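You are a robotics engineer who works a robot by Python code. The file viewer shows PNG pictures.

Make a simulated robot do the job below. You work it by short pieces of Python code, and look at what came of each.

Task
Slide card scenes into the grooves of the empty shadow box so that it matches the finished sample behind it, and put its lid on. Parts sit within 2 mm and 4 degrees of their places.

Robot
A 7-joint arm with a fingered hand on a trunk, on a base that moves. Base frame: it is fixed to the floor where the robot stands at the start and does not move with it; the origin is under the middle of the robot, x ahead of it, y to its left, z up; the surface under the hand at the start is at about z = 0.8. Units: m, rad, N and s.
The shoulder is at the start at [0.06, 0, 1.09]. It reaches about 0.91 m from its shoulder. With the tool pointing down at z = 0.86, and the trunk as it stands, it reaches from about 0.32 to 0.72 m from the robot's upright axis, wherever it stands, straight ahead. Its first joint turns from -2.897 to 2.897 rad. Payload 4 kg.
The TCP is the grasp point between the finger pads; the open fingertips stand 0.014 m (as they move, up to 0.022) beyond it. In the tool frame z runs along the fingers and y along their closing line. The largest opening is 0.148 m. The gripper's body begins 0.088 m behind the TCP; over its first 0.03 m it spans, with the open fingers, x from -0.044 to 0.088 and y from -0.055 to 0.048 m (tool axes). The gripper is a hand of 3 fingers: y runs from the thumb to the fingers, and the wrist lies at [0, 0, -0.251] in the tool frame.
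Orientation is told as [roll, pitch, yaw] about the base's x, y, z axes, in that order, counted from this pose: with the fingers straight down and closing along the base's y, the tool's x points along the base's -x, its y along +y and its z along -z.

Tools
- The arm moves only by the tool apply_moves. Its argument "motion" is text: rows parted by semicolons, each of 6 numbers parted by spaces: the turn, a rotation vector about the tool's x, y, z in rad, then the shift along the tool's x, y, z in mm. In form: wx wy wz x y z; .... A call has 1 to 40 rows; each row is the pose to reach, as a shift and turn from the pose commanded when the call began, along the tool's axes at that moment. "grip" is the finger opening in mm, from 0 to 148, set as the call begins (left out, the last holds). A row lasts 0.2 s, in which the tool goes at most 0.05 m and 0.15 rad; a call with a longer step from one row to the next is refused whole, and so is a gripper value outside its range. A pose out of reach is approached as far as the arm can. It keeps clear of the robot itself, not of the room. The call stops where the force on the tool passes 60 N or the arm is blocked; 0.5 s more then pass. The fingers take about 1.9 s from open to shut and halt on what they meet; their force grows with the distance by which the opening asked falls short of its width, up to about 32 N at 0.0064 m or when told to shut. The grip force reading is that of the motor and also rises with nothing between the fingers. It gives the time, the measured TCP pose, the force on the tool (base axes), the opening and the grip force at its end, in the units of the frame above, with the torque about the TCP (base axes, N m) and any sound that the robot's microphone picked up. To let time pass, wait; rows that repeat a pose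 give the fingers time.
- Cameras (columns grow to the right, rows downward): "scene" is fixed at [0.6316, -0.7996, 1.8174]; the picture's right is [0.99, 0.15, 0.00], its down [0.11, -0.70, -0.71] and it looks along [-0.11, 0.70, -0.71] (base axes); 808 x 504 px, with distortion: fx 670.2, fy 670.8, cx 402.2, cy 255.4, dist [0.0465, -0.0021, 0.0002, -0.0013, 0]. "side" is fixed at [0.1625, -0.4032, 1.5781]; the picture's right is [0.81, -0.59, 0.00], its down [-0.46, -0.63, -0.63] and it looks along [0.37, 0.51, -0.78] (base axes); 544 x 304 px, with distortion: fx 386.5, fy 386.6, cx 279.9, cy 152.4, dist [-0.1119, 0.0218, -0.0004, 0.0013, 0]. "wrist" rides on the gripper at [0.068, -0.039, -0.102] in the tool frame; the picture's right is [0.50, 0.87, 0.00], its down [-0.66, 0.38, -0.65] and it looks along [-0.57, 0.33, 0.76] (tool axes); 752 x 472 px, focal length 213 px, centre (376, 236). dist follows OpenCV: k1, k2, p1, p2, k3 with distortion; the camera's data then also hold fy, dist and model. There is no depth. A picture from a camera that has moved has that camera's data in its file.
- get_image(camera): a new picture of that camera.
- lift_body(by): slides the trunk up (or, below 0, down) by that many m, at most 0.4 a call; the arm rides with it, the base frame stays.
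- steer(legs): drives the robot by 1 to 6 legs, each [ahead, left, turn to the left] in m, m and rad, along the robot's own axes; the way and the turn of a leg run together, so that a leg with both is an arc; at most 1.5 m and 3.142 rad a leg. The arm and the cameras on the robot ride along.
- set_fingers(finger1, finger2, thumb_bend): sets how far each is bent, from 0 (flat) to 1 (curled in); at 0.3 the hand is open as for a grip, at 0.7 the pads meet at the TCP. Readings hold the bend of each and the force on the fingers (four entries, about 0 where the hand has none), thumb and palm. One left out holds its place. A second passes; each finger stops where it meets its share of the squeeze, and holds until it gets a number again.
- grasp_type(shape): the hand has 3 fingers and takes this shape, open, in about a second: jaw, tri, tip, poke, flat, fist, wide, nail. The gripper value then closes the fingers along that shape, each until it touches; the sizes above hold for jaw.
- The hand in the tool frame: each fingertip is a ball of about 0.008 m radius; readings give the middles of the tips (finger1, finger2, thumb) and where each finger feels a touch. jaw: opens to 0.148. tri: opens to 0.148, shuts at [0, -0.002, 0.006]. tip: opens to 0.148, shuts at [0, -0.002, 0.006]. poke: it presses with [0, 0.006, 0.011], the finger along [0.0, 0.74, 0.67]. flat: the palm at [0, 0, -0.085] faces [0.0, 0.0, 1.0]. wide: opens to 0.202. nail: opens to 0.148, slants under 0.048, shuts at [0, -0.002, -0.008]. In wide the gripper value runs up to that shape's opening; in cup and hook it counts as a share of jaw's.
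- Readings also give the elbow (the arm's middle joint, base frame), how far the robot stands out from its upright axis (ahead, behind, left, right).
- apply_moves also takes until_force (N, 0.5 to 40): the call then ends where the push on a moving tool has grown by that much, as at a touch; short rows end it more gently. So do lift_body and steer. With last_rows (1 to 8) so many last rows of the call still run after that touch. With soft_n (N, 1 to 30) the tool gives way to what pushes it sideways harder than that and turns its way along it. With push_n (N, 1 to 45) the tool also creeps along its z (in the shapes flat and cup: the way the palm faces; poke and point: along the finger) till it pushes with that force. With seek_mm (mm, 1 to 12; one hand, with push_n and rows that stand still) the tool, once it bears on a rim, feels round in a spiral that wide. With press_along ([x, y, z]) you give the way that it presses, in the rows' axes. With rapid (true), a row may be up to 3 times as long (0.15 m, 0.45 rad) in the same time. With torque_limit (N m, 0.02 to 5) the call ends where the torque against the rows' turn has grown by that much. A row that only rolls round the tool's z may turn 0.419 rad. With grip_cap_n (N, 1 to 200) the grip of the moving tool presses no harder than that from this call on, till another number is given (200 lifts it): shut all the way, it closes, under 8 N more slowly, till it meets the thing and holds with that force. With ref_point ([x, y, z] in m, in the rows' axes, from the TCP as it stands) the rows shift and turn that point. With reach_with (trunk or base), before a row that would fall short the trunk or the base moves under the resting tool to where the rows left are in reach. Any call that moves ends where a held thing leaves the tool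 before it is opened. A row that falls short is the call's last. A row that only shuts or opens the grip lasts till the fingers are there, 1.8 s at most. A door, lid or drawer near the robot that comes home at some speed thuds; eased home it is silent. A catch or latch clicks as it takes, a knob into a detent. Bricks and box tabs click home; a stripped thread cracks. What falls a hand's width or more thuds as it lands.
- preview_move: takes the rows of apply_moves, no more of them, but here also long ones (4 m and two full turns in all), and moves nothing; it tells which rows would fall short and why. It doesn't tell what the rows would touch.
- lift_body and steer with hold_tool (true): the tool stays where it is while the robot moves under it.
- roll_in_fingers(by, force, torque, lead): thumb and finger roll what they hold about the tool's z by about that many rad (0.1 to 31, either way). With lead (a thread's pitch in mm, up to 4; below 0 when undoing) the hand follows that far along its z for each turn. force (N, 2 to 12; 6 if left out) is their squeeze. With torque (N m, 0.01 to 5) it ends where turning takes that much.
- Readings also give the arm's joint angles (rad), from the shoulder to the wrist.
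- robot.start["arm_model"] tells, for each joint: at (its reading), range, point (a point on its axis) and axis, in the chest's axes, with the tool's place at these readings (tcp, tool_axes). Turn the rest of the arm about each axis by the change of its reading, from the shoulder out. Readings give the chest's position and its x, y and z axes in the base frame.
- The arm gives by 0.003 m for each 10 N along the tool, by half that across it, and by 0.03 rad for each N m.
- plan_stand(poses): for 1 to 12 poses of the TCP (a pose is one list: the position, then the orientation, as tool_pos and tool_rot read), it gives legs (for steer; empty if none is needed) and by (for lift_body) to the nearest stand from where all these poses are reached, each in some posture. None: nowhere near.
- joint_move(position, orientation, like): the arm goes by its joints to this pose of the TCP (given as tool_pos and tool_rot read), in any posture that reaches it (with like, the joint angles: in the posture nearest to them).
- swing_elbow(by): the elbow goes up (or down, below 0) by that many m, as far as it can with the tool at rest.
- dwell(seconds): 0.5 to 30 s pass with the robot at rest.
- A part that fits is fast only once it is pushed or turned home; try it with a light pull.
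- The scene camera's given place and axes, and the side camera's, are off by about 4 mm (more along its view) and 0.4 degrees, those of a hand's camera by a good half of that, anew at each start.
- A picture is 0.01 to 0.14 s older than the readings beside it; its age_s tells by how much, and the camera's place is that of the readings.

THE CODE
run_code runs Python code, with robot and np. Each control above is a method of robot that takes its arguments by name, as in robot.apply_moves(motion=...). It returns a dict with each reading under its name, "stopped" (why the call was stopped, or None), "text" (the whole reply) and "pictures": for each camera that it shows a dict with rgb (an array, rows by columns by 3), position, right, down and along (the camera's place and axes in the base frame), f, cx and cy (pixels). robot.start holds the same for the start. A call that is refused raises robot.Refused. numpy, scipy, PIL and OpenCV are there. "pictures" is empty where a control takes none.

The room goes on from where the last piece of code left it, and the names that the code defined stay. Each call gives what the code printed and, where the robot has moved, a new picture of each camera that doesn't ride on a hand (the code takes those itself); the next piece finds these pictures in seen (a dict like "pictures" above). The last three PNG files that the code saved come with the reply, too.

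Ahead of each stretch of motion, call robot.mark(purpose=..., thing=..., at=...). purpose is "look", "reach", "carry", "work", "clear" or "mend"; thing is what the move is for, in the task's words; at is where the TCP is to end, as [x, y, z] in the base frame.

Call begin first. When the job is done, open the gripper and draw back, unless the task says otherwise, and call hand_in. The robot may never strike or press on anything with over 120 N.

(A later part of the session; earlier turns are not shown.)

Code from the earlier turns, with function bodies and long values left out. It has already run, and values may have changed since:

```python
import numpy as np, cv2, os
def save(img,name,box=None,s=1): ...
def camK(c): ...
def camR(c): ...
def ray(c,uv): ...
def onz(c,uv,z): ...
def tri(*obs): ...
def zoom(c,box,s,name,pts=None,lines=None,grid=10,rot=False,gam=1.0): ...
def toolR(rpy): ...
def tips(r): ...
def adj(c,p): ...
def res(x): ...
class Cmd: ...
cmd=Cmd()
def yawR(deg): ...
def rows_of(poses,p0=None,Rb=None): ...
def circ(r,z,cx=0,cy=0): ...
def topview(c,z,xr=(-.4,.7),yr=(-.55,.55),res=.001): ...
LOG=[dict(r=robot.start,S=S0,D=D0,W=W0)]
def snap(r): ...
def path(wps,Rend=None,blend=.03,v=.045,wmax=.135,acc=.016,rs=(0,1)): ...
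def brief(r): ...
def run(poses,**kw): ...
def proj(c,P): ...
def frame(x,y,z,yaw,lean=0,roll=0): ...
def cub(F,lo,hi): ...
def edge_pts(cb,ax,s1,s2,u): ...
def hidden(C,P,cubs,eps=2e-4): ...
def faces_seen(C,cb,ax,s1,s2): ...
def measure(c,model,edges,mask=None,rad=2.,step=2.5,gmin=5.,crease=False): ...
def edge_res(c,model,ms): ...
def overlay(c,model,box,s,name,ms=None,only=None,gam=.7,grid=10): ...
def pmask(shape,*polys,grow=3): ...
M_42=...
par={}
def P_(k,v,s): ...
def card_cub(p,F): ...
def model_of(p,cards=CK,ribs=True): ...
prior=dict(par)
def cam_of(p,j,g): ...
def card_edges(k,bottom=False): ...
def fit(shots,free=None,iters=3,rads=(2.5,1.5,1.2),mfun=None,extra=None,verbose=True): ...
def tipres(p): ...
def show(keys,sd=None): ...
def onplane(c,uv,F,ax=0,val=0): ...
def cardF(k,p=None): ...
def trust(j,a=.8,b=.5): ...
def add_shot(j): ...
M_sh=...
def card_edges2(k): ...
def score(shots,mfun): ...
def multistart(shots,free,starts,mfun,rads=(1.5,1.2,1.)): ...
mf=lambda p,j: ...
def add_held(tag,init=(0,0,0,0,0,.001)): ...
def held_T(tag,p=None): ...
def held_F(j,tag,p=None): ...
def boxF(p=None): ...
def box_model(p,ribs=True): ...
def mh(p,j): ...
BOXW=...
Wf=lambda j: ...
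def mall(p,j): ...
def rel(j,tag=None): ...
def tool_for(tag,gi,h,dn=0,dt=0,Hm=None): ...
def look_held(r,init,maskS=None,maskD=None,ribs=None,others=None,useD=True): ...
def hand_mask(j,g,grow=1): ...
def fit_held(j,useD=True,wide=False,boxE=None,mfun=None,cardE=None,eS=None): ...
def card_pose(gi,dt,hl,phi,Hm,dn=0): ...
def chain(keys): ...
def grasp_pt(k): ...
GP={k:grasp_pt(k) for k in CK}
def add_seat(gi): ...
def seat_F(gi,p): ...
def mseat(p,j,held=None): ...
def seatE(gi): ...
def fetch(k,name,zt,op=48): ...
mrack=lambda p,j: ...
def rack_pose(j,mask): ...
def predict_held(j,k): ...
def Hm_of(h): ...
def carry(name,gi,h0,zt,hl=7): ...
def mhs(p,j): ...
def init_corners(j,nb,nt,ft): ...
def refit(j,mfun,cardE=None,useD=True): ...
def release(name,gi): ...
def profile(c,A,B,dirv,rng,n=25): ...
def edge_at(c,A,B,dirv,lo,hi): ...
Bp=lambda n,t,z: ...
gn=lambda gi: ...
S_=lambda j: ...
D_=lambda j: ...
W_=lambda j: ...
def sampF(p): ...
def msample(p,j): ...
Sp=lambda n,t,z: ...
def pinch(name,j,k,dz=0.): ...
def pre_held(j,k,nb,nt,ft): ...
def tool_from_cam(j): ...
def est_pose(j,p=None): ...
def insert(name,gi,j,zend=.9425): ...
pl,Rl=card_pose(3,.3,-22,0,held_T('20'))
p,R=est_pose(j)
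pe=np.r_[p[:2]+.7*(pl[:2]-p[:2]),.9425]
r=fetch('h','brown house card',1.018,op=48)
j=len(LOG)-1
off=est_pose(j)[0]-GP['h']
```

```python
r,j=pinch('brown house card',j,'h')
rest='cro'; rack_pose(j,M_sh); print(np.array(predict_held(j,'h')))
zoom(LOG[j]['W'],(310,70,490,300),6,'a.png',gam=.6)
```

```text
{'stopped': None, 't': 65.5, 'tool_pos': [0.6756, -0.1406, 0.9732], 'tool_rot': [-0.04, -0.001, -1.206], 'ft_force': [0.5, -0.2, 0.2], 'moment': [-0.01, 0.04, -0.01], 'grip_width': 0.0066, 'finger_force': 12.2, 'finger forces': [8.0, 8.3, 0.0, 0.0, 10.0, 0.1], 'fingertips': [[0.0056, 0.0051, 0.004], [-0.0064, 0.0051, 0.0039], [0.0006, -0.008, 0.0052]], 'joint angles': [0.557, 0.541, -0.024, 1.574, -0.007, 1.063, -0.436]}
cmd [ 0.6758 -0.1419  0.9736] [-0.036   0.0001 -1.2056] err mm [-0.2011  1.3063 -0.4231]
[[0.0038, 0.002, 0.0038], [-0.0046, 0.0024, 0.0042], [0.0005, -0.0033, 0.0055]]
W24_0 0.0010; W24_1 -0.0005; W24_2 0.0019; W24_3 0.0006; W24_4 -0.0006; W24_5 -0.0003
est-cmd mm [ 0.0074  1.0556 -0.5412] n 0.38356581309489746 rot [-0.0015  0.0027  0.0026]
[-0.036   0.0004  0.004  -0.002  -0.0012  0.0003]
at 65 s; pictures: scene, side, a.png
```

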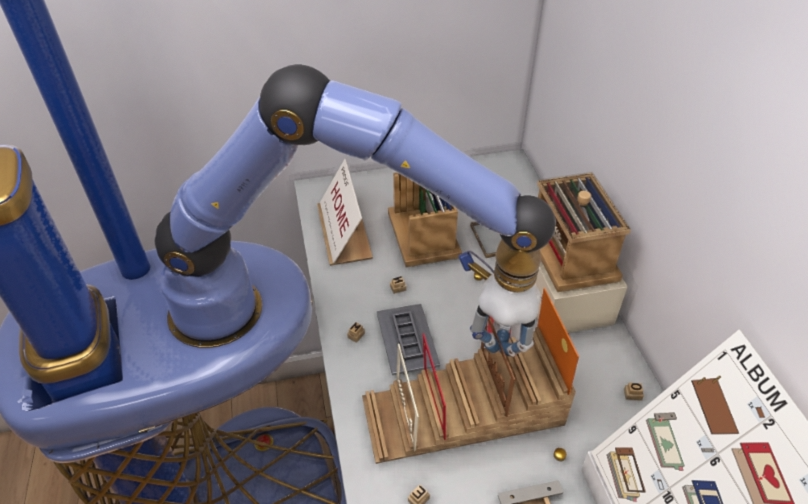

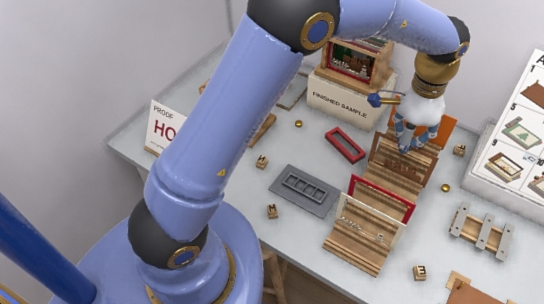

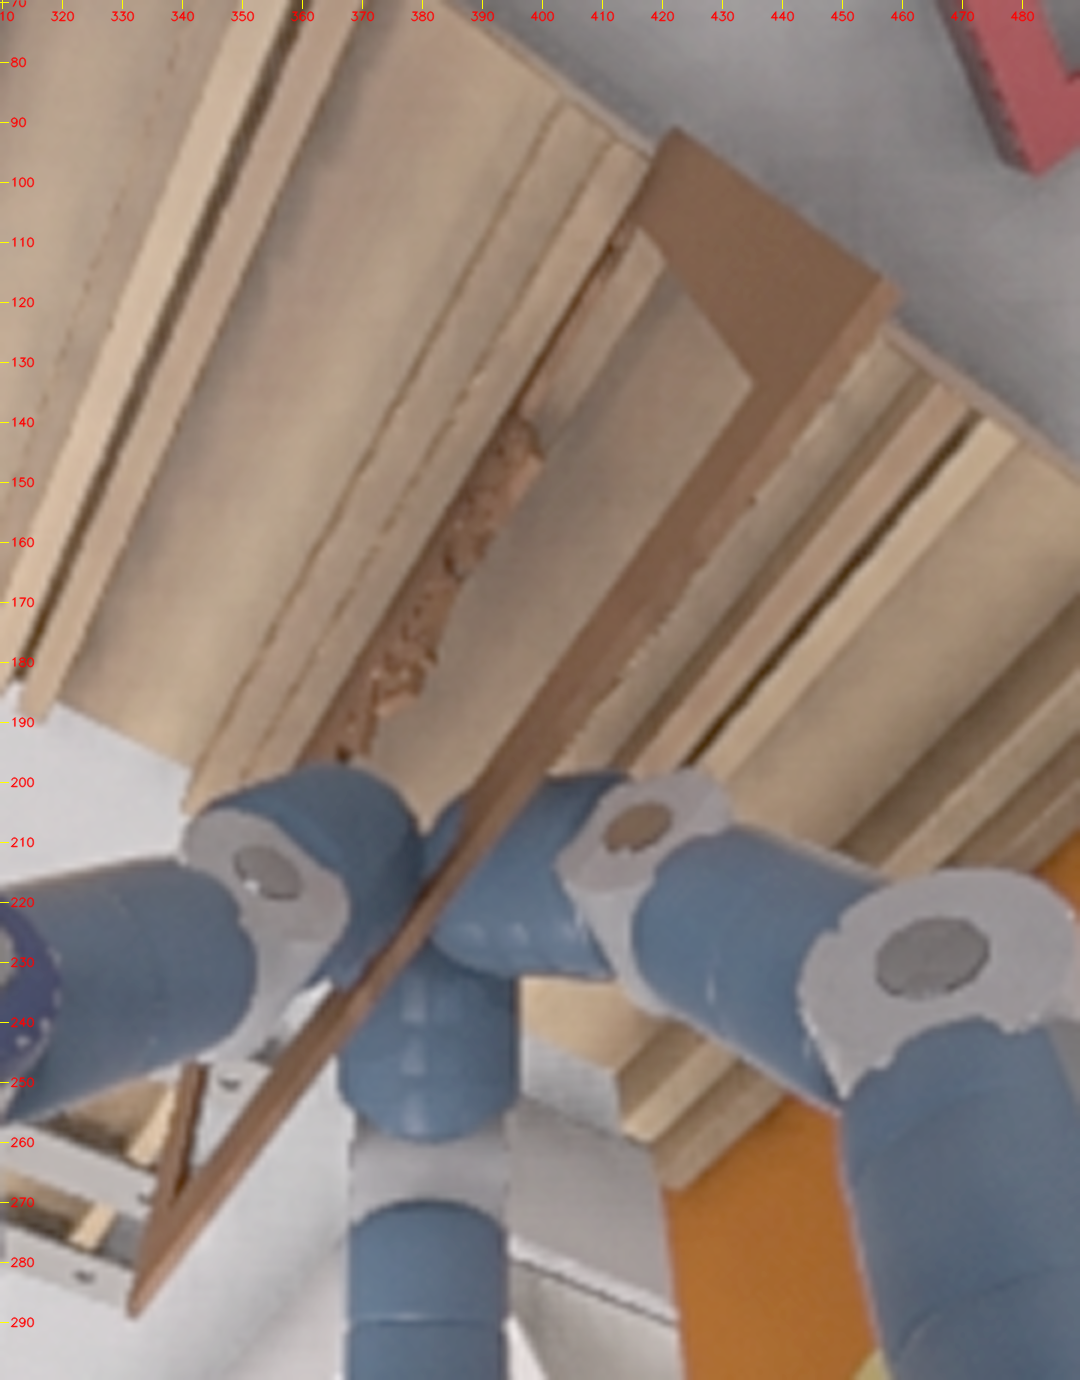

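```python
def pre_held(j,k,nb,nt,ft):
    h0=predict_held(j,k); add_held(str(j),h0); init_corners(j,nb,nt,ft)
    h=[par['H%d_%d'%(j,i)] for i in range(6)]; h[0]=-.037; h[1]=-.016; h[2]=.012; h[4]=-.0016; return h
h0=pre_held(j,'h',(421.3,90.7),(460,118.3),(331.5,289)); print(np.array(h0))
trust(j,.5,.3)
r=carry('brown house card',2,h0,1.068)
j,fr=look_held(r,h0)
def views(j):
    overlay(cam_of(par,j,'W'),mhs(par,j),(250,0,500,300),5,'a.png')
    zoom(LOG[j]['W'],(390,60,480,140),14,'b.png',gam=.55)
    zoom(LOG[j]['W'],(310,250,360,300),14,'c.png',gam=.55)
views(j)
```

```text
corner fit [-0.03   -0.0139  0.0028 -0.0017 -0.0011 -0.0008] [ 0.2 -0.3 -0.1  0.2 -0.  -0.1  0.1 -1.4 -0.1  0.1  0.1 -0.5]
[-0.037  -0.016   0.012  -0.0017 -0.0016 -0.0008]
{'stopped': None, 't': 69.2, 'tool_pos': [0.4982, 0.2683, 1.0352], 'tool_rot': [-0.037, -0.046, -1.179], 'ft_force': [0.1, 0.6, -0.5], 'moment': [0.02, -0.03, 0.01], 'grip_width': 0.005, 'finger_force': 12.6, 'finger forces': [0.0, 10.0, 0.0, 0.0, 10.0, 0.1], 'fingertips': [[0.0066, 0.0051, 0.0025], [-0.0064, 0.0051, 0.0039], [0.0006, -0.008, 0.0052]], 'joint angles': [-0.199, 0.48, 0.253, 1.489, -0.141, 1.246, 0.592]}
cmd [0.4982 0.2684 1.0365] [-0.0376 -0.0438 -1.1792] err mm [ 0.0111 -0.1378 -1.3296]
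[None, [-0.0033, 0.0023, 0.0038], [0.0, -0.002, 0.0051]]
at 69 s; pictures: scene, side, a.png, b.png, c.png
```

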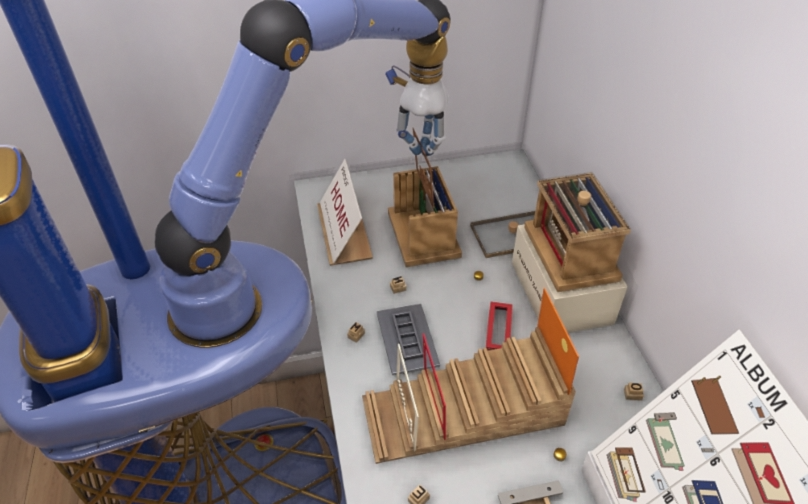

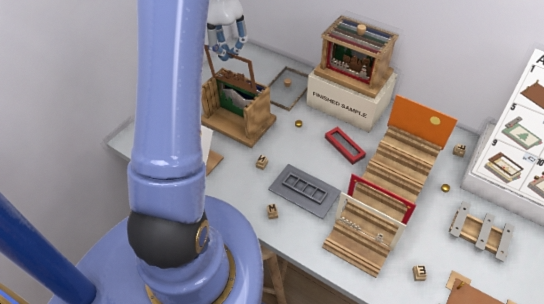

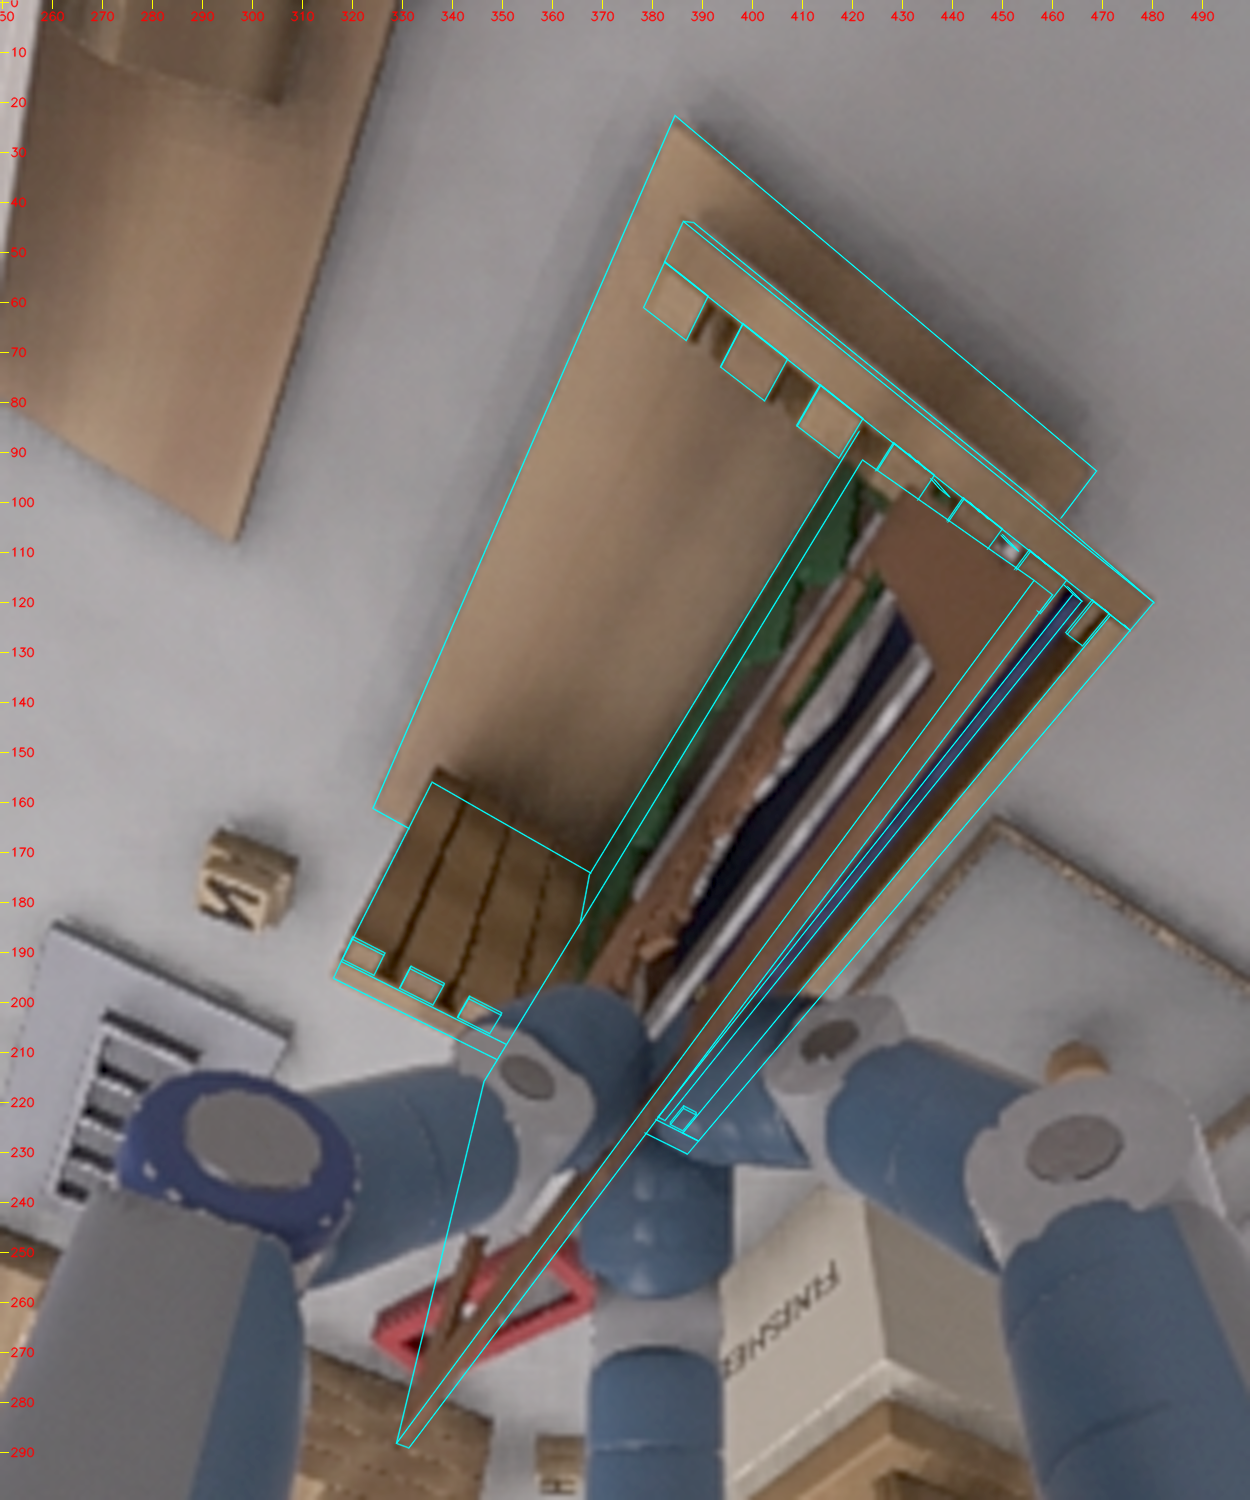

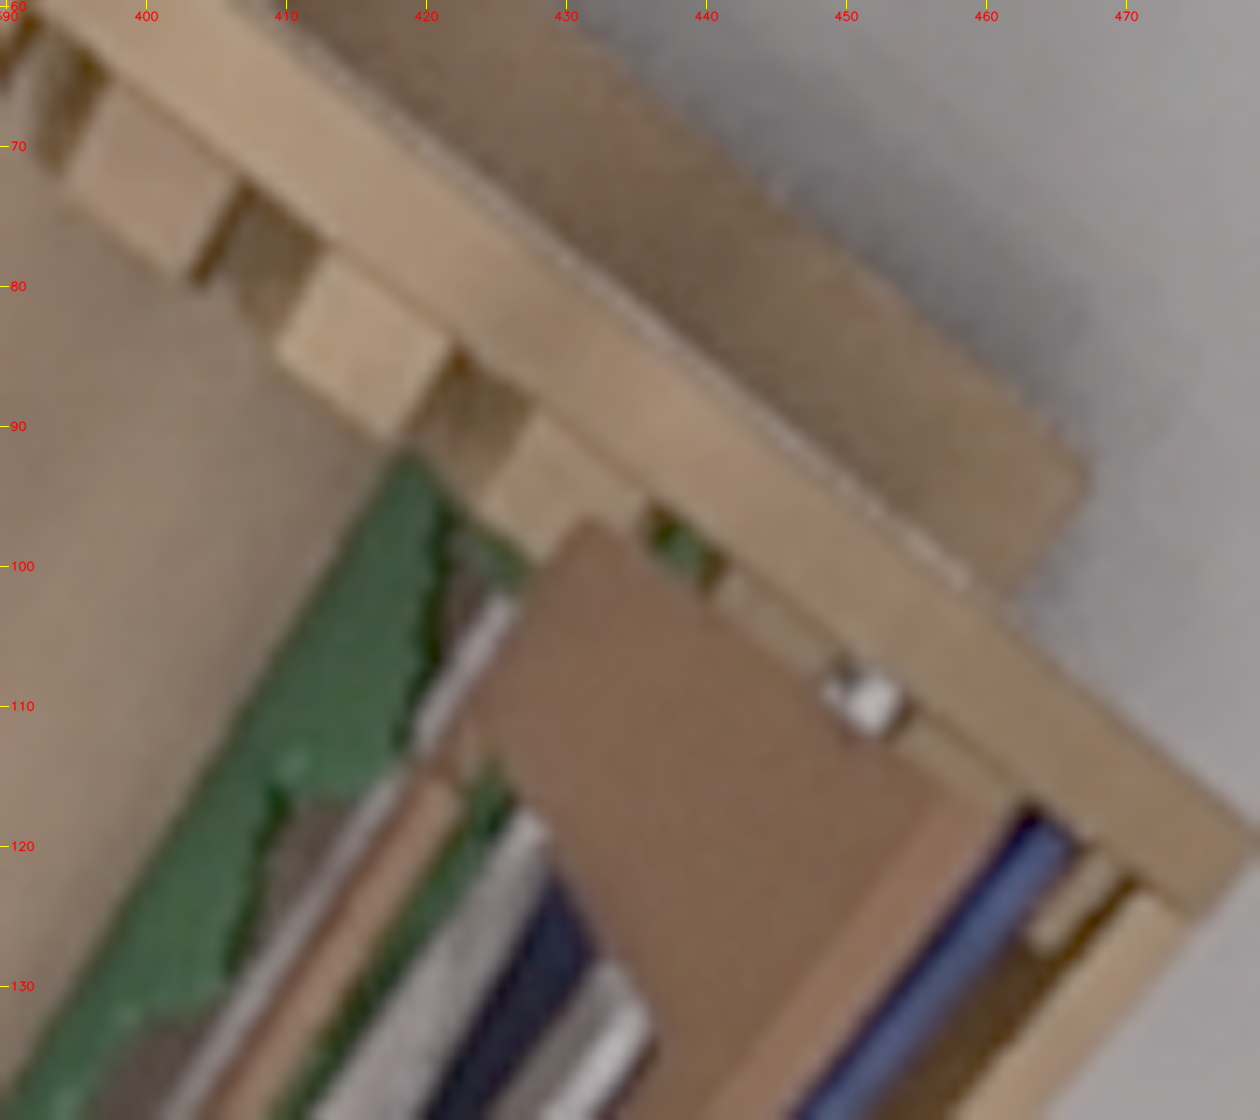

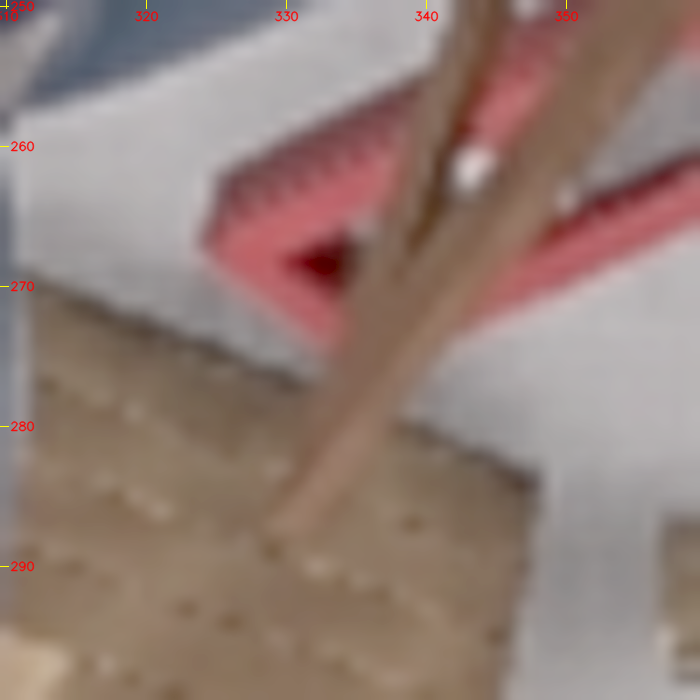

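```python
prior[fr[0]]=-.11
init_corners(j,(431.2,96),(460,117.8),(329.6,287.8))
MS=refit(j,mhs)
def views2(j):
    overlay(cam_of(par,j,'W'),mhs(par,j),(250,0,500,300),5,'a.png')
    overlay(cam_of(par,j,'D'),mhs(par,j),(190,20,290,150),9,'b.png')
    overlay(cam_of(par,j,'S'),mhs(par,j),(380,110,480,275),8,'c.png')
views2(j)
```

```text
corner fit [-0.1204 -0.0056  0.0112 -0.0015 -0.0022 -0.001 ] [-0.2  0.2  0.1 -0.1  0.1 -0.1 -0.3  1.  -0.1  0.1 -0.6 -0.1]
25 W 403 median px 0.07
25 S 55 median px 0.19
25 D 57 median px 0.12
H25_0 -0.1107±0.0012; H25_1 -0.0021±0.0022; H25_2 0.0147±0.0011; H25_3 -0.0016±0.0001; H25_4 -0.0014±0.0001; H25_5 -0.0001±0.0003; W25_0 0.0000±0.0010; W25_1 -0.0001±0.0010; W25_2 0.0006±0.0010; W25_3 -0.0009±0.0001; W25_4 -0.0005±0.0001; W25_5 0.0001±0.0002
in box frame, mm: lower left [ 0.12 68.62  6.75] lower right [ -0.27 -71.22  13.43] top mid [ -7.59   3.6  112.19] yaw,lean,roll [ 0.0007 -0.0735 -0.0479] grooves [-37.7 -22.8  -7.8   7.1  22.1  37. ]
est-cmd mm [ 0.3818 -0.7504 -0.6341] rot [-0.002  -0.0006  0.0002]
at 69 s; pictures: a.png, b.png, c.png
```

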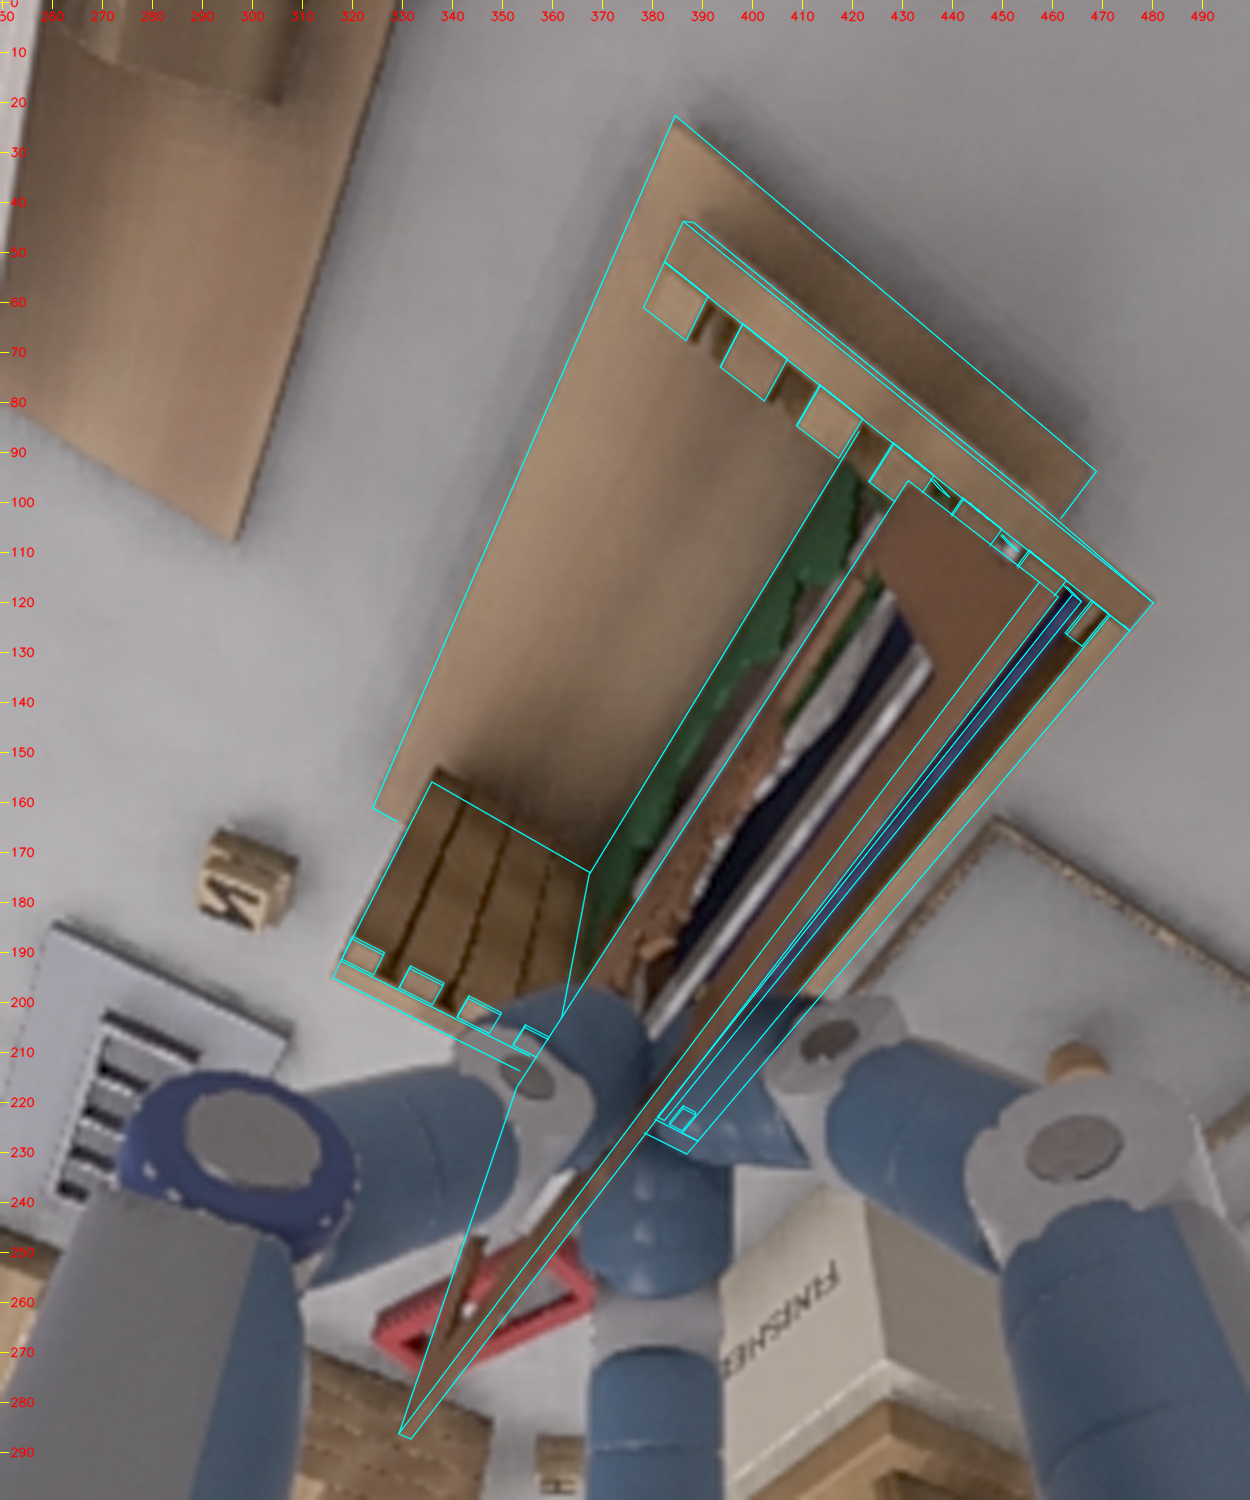

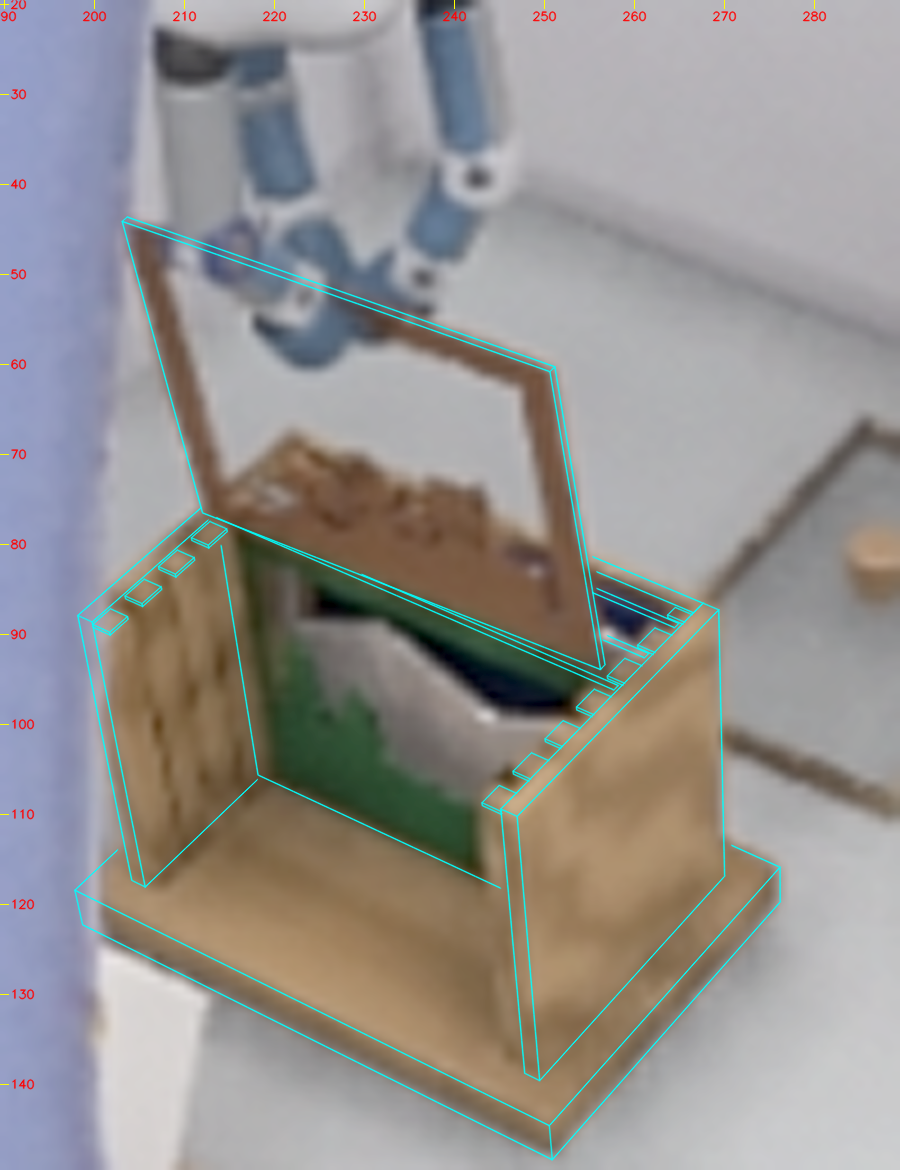

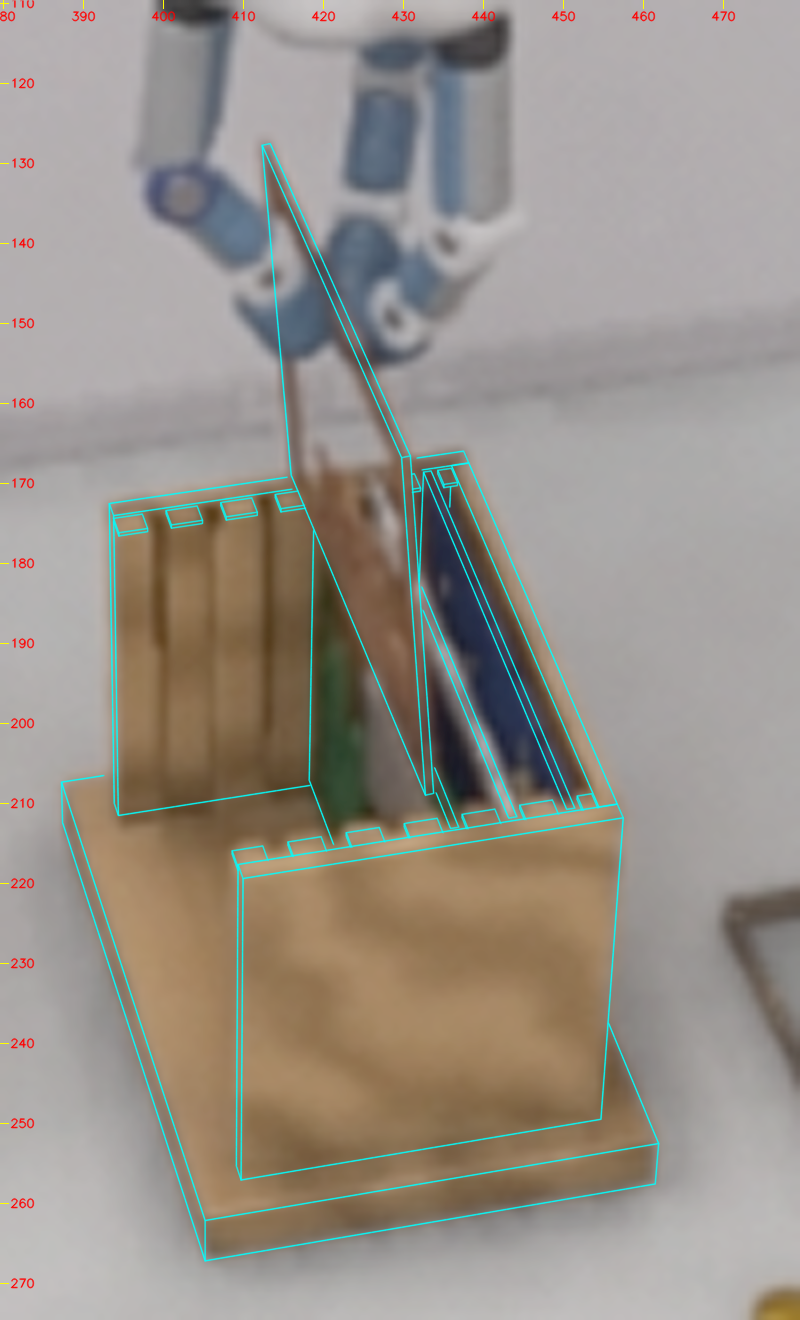

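```python
def right_over(name,gi,j):
    trust(j,.7,.5); Hm=held_T(str(j)); ps=chain([(card_pose(gi,-1.8,3.,.06,Hm),4)])
    robot.mark(purpose='carry',thing=name,at=[float(v) for v in ps[-1][0]])
    r=run(ps); brief(r)
    h=[par['H%d_%d'%(j,i)] for i in range(6)]; j,fr=look_held(r,h); refit(j,mhs); return r,j
r,j=right_over('brown house card',2,j)
views(j)
```

```text
{'stopped': None, 't': 70.5, 'tool_pos': [0.4965, 0.2694, 1.0325], 'tool_rot': [-0.112, -0.058, -1.177], 'ft_force': [0.1, 0.8, 0.9], 'moment': [0.06, 0.01, -0.03], 'grip_width': 0.005, 'finger_force': 12.0, 'finger forces': [0.1, 10.2, 0.0, 0.0, 10.1, 0.0], 'fingertips': [[0.0066, 0.0051, 0.0025], [-0.0064, 0.0051, 0.0039], [0.0006, -0.008, 0.0052]], 'joint angles': [-0.197, 0.538, 0.255, 1.412, -0.124, 1.335, 0.576]}
cmd [0.498  0.2683 1.0331] [-0.1115 -0.0571 -1.1763] err mm [-1.5451  1.1235 -0.5925]
26 W 398 median px 0.09
26 S 52 median px 0.21
26 D 53 median px 0.15
H26_0 -0.1096±0.0013; H26_1 -0.0059±0.0031; H26_2 0.0146±0.0013; H26_3 -0.0014±0.0001; H26_4 -0.0013±0.0001; H26_5 -0.0000±0.0003; W26_0 0.0003±0.0010; W26_1 0.0006±0.0010; W26_2 0.0011±0.0009; W26_3 -0.0001±0.0001; W26_4 0.0003±0.0001; W26_5 0.0004±0.0002
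in box frame, mm: lower left [-7.86 67.94  2.6 ] lower right [ -7.72 -71.78  11.52] top mid [ -7.61   4.62 109.35] yaw,lean,roll [ 0.0009  0.0018 -0.0638] grooves [-37.7 -22.8  -7.8   7.1  22.1  37. ]
est-cmd mm [ 0.1018  0.1907 -0.1102] rot [-0.0003  0.0006  0.0007]
at 70 s; pictures: scene, side, a.png, b.png, c.png
```

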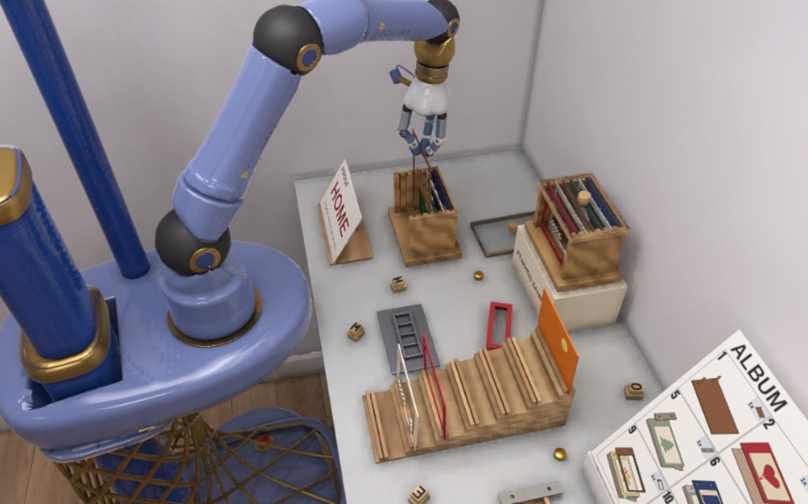

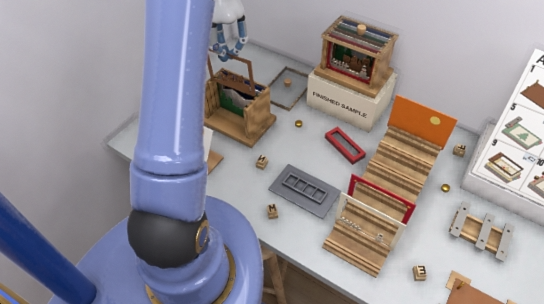

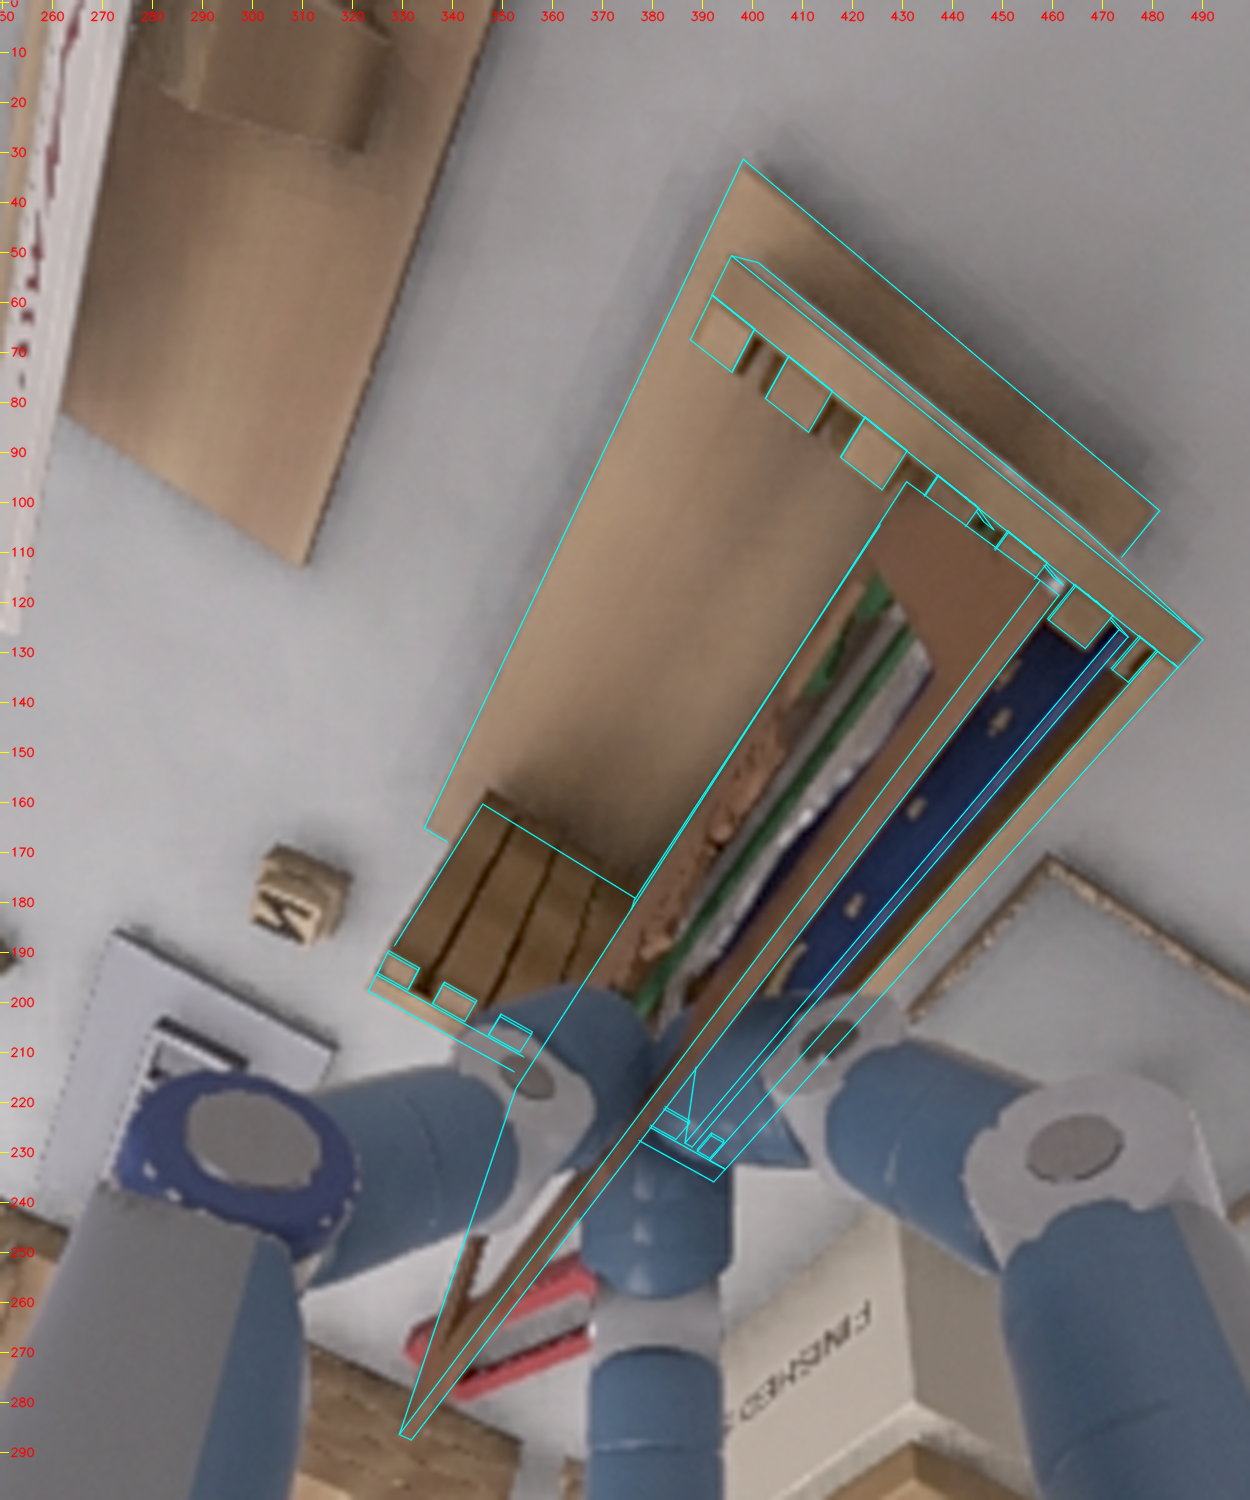

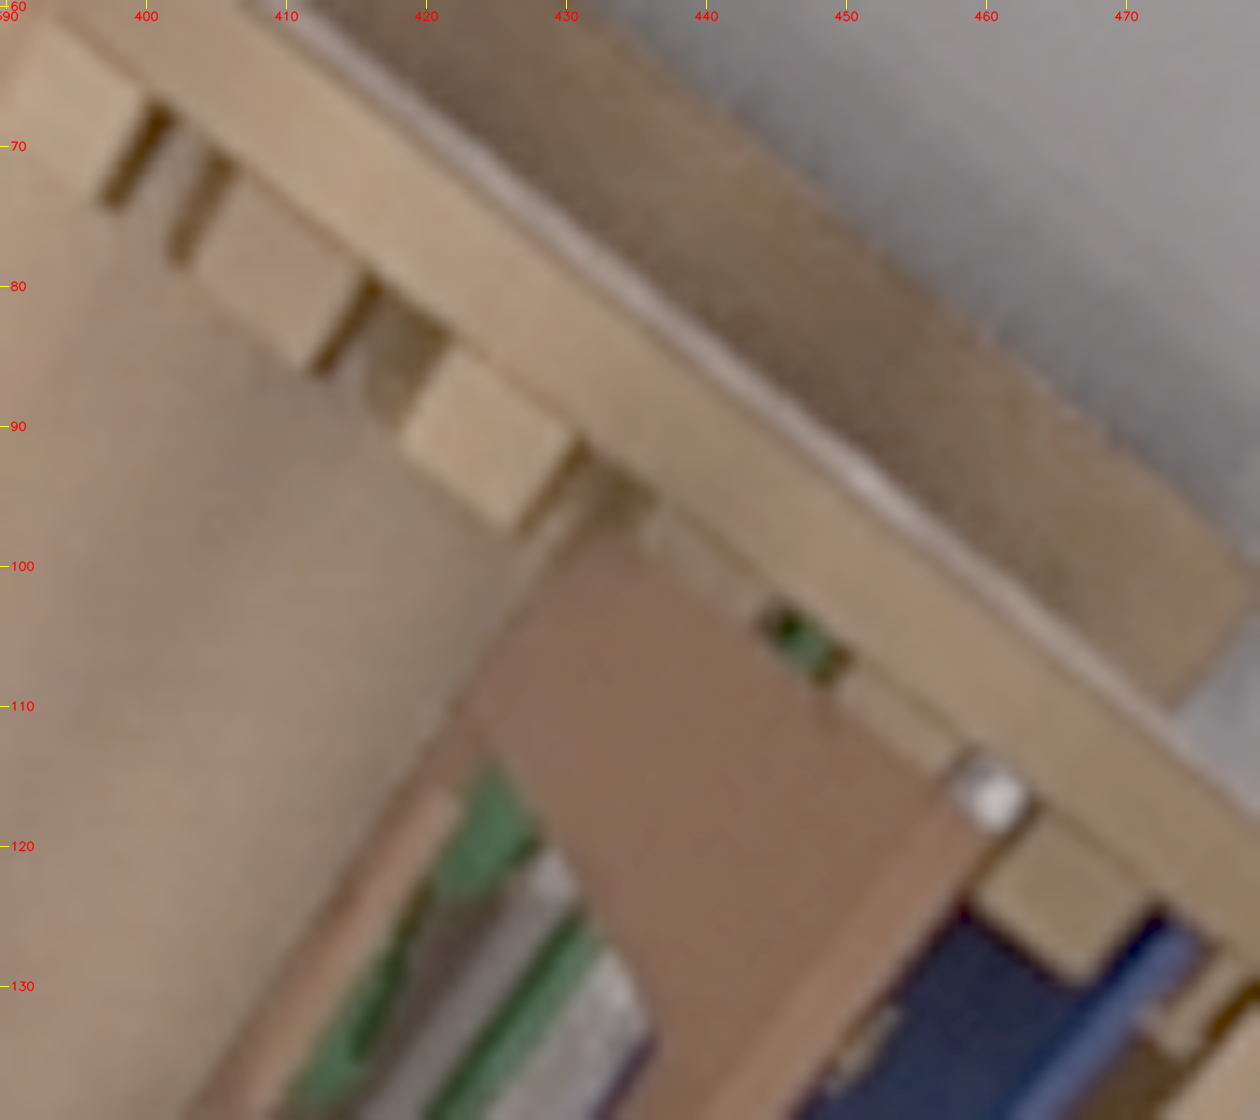

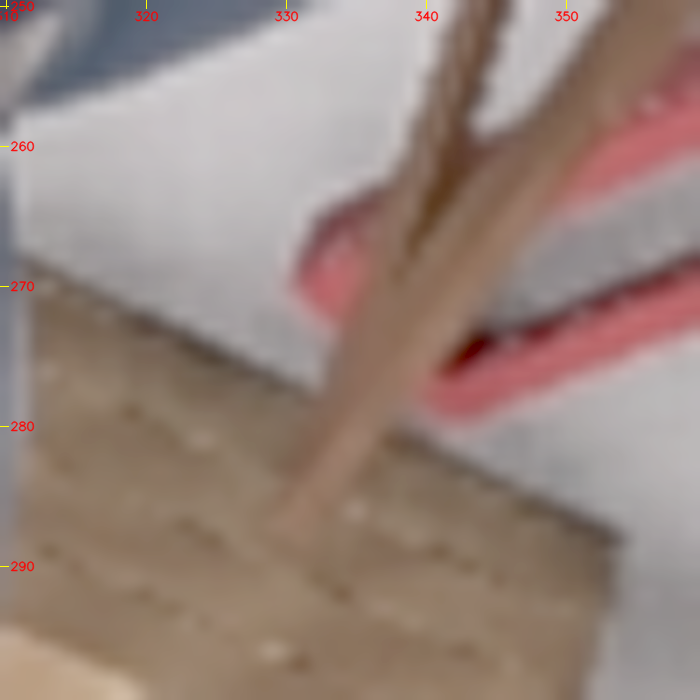

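```python
def insert(name,gi,j,zend=.9428,k1=True,guard=5):
    trust(j,.7,.5); Hm=held_T(str(j))
    K=([((-1.8,2.5,.06),3)] if k1 else [])+[((-1.8,-3,.06),3),((1.4,-5.3,.06),2),((1.4,-10.5,.05),3),((.5,-22,0),3)]
    keys=[(card_pose(gi,*k,Hm),n) for k,n in K]; pe,Re=card_pose(gi,.9,-22,0,Hm); pe[2]=zend
    keys+=[((pe+[0,0,.003],Re),12),((pe,Re),1)]
    robot.mark(purpose='carry',thing=name,at=[float(v) for v in pe])
    r=run(chain(keys),until_force=guard); brief(r); return r
r=insert('brown house card',2,j,zend=.9438,k1=False)
e=snap(r); j=len(LOG)-1; add_shot(j)
zoom(e['W'],(240,0,540,300),4.5,'a.png',gam=.6,grid=20)
zoom(e['S'],(380,130,480,275),9,'c.png',gam=.7)
```

```text
{'stopped': None, 't': 75.6, 'tool_pos': [0.4992, 0.2651, 0.9443], 'tool_rot': [-0.114, 0.007, -1.177], 'ft_force': [0.2, -0.5, -0.1], 'moment': [-0.05, 0.01, 0.04], 'grip_width': 0.0054, 'finger_force': 12.0, 'finger forces': [0.1, 11.5, 0.0, 0.0, 10.4, 0.0], 'fingertips': [[0.0066, 0.0051, 0.0025], [-0.0064, 0.0051, 0.0039], [0.0006, -0.008, 0.0052]], 'joint angles': [-0.155, 0.611, 0.25, 1.578, -0.096, 1.066, 0.529]}
cmd [0.4993 0.2649 0.9438] [-0.1095  0.0067 -1.1766] err mm [-0.107   0.1566  0.5   ]
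at 76 s; pictures: scene, side, a.png, c.png
```

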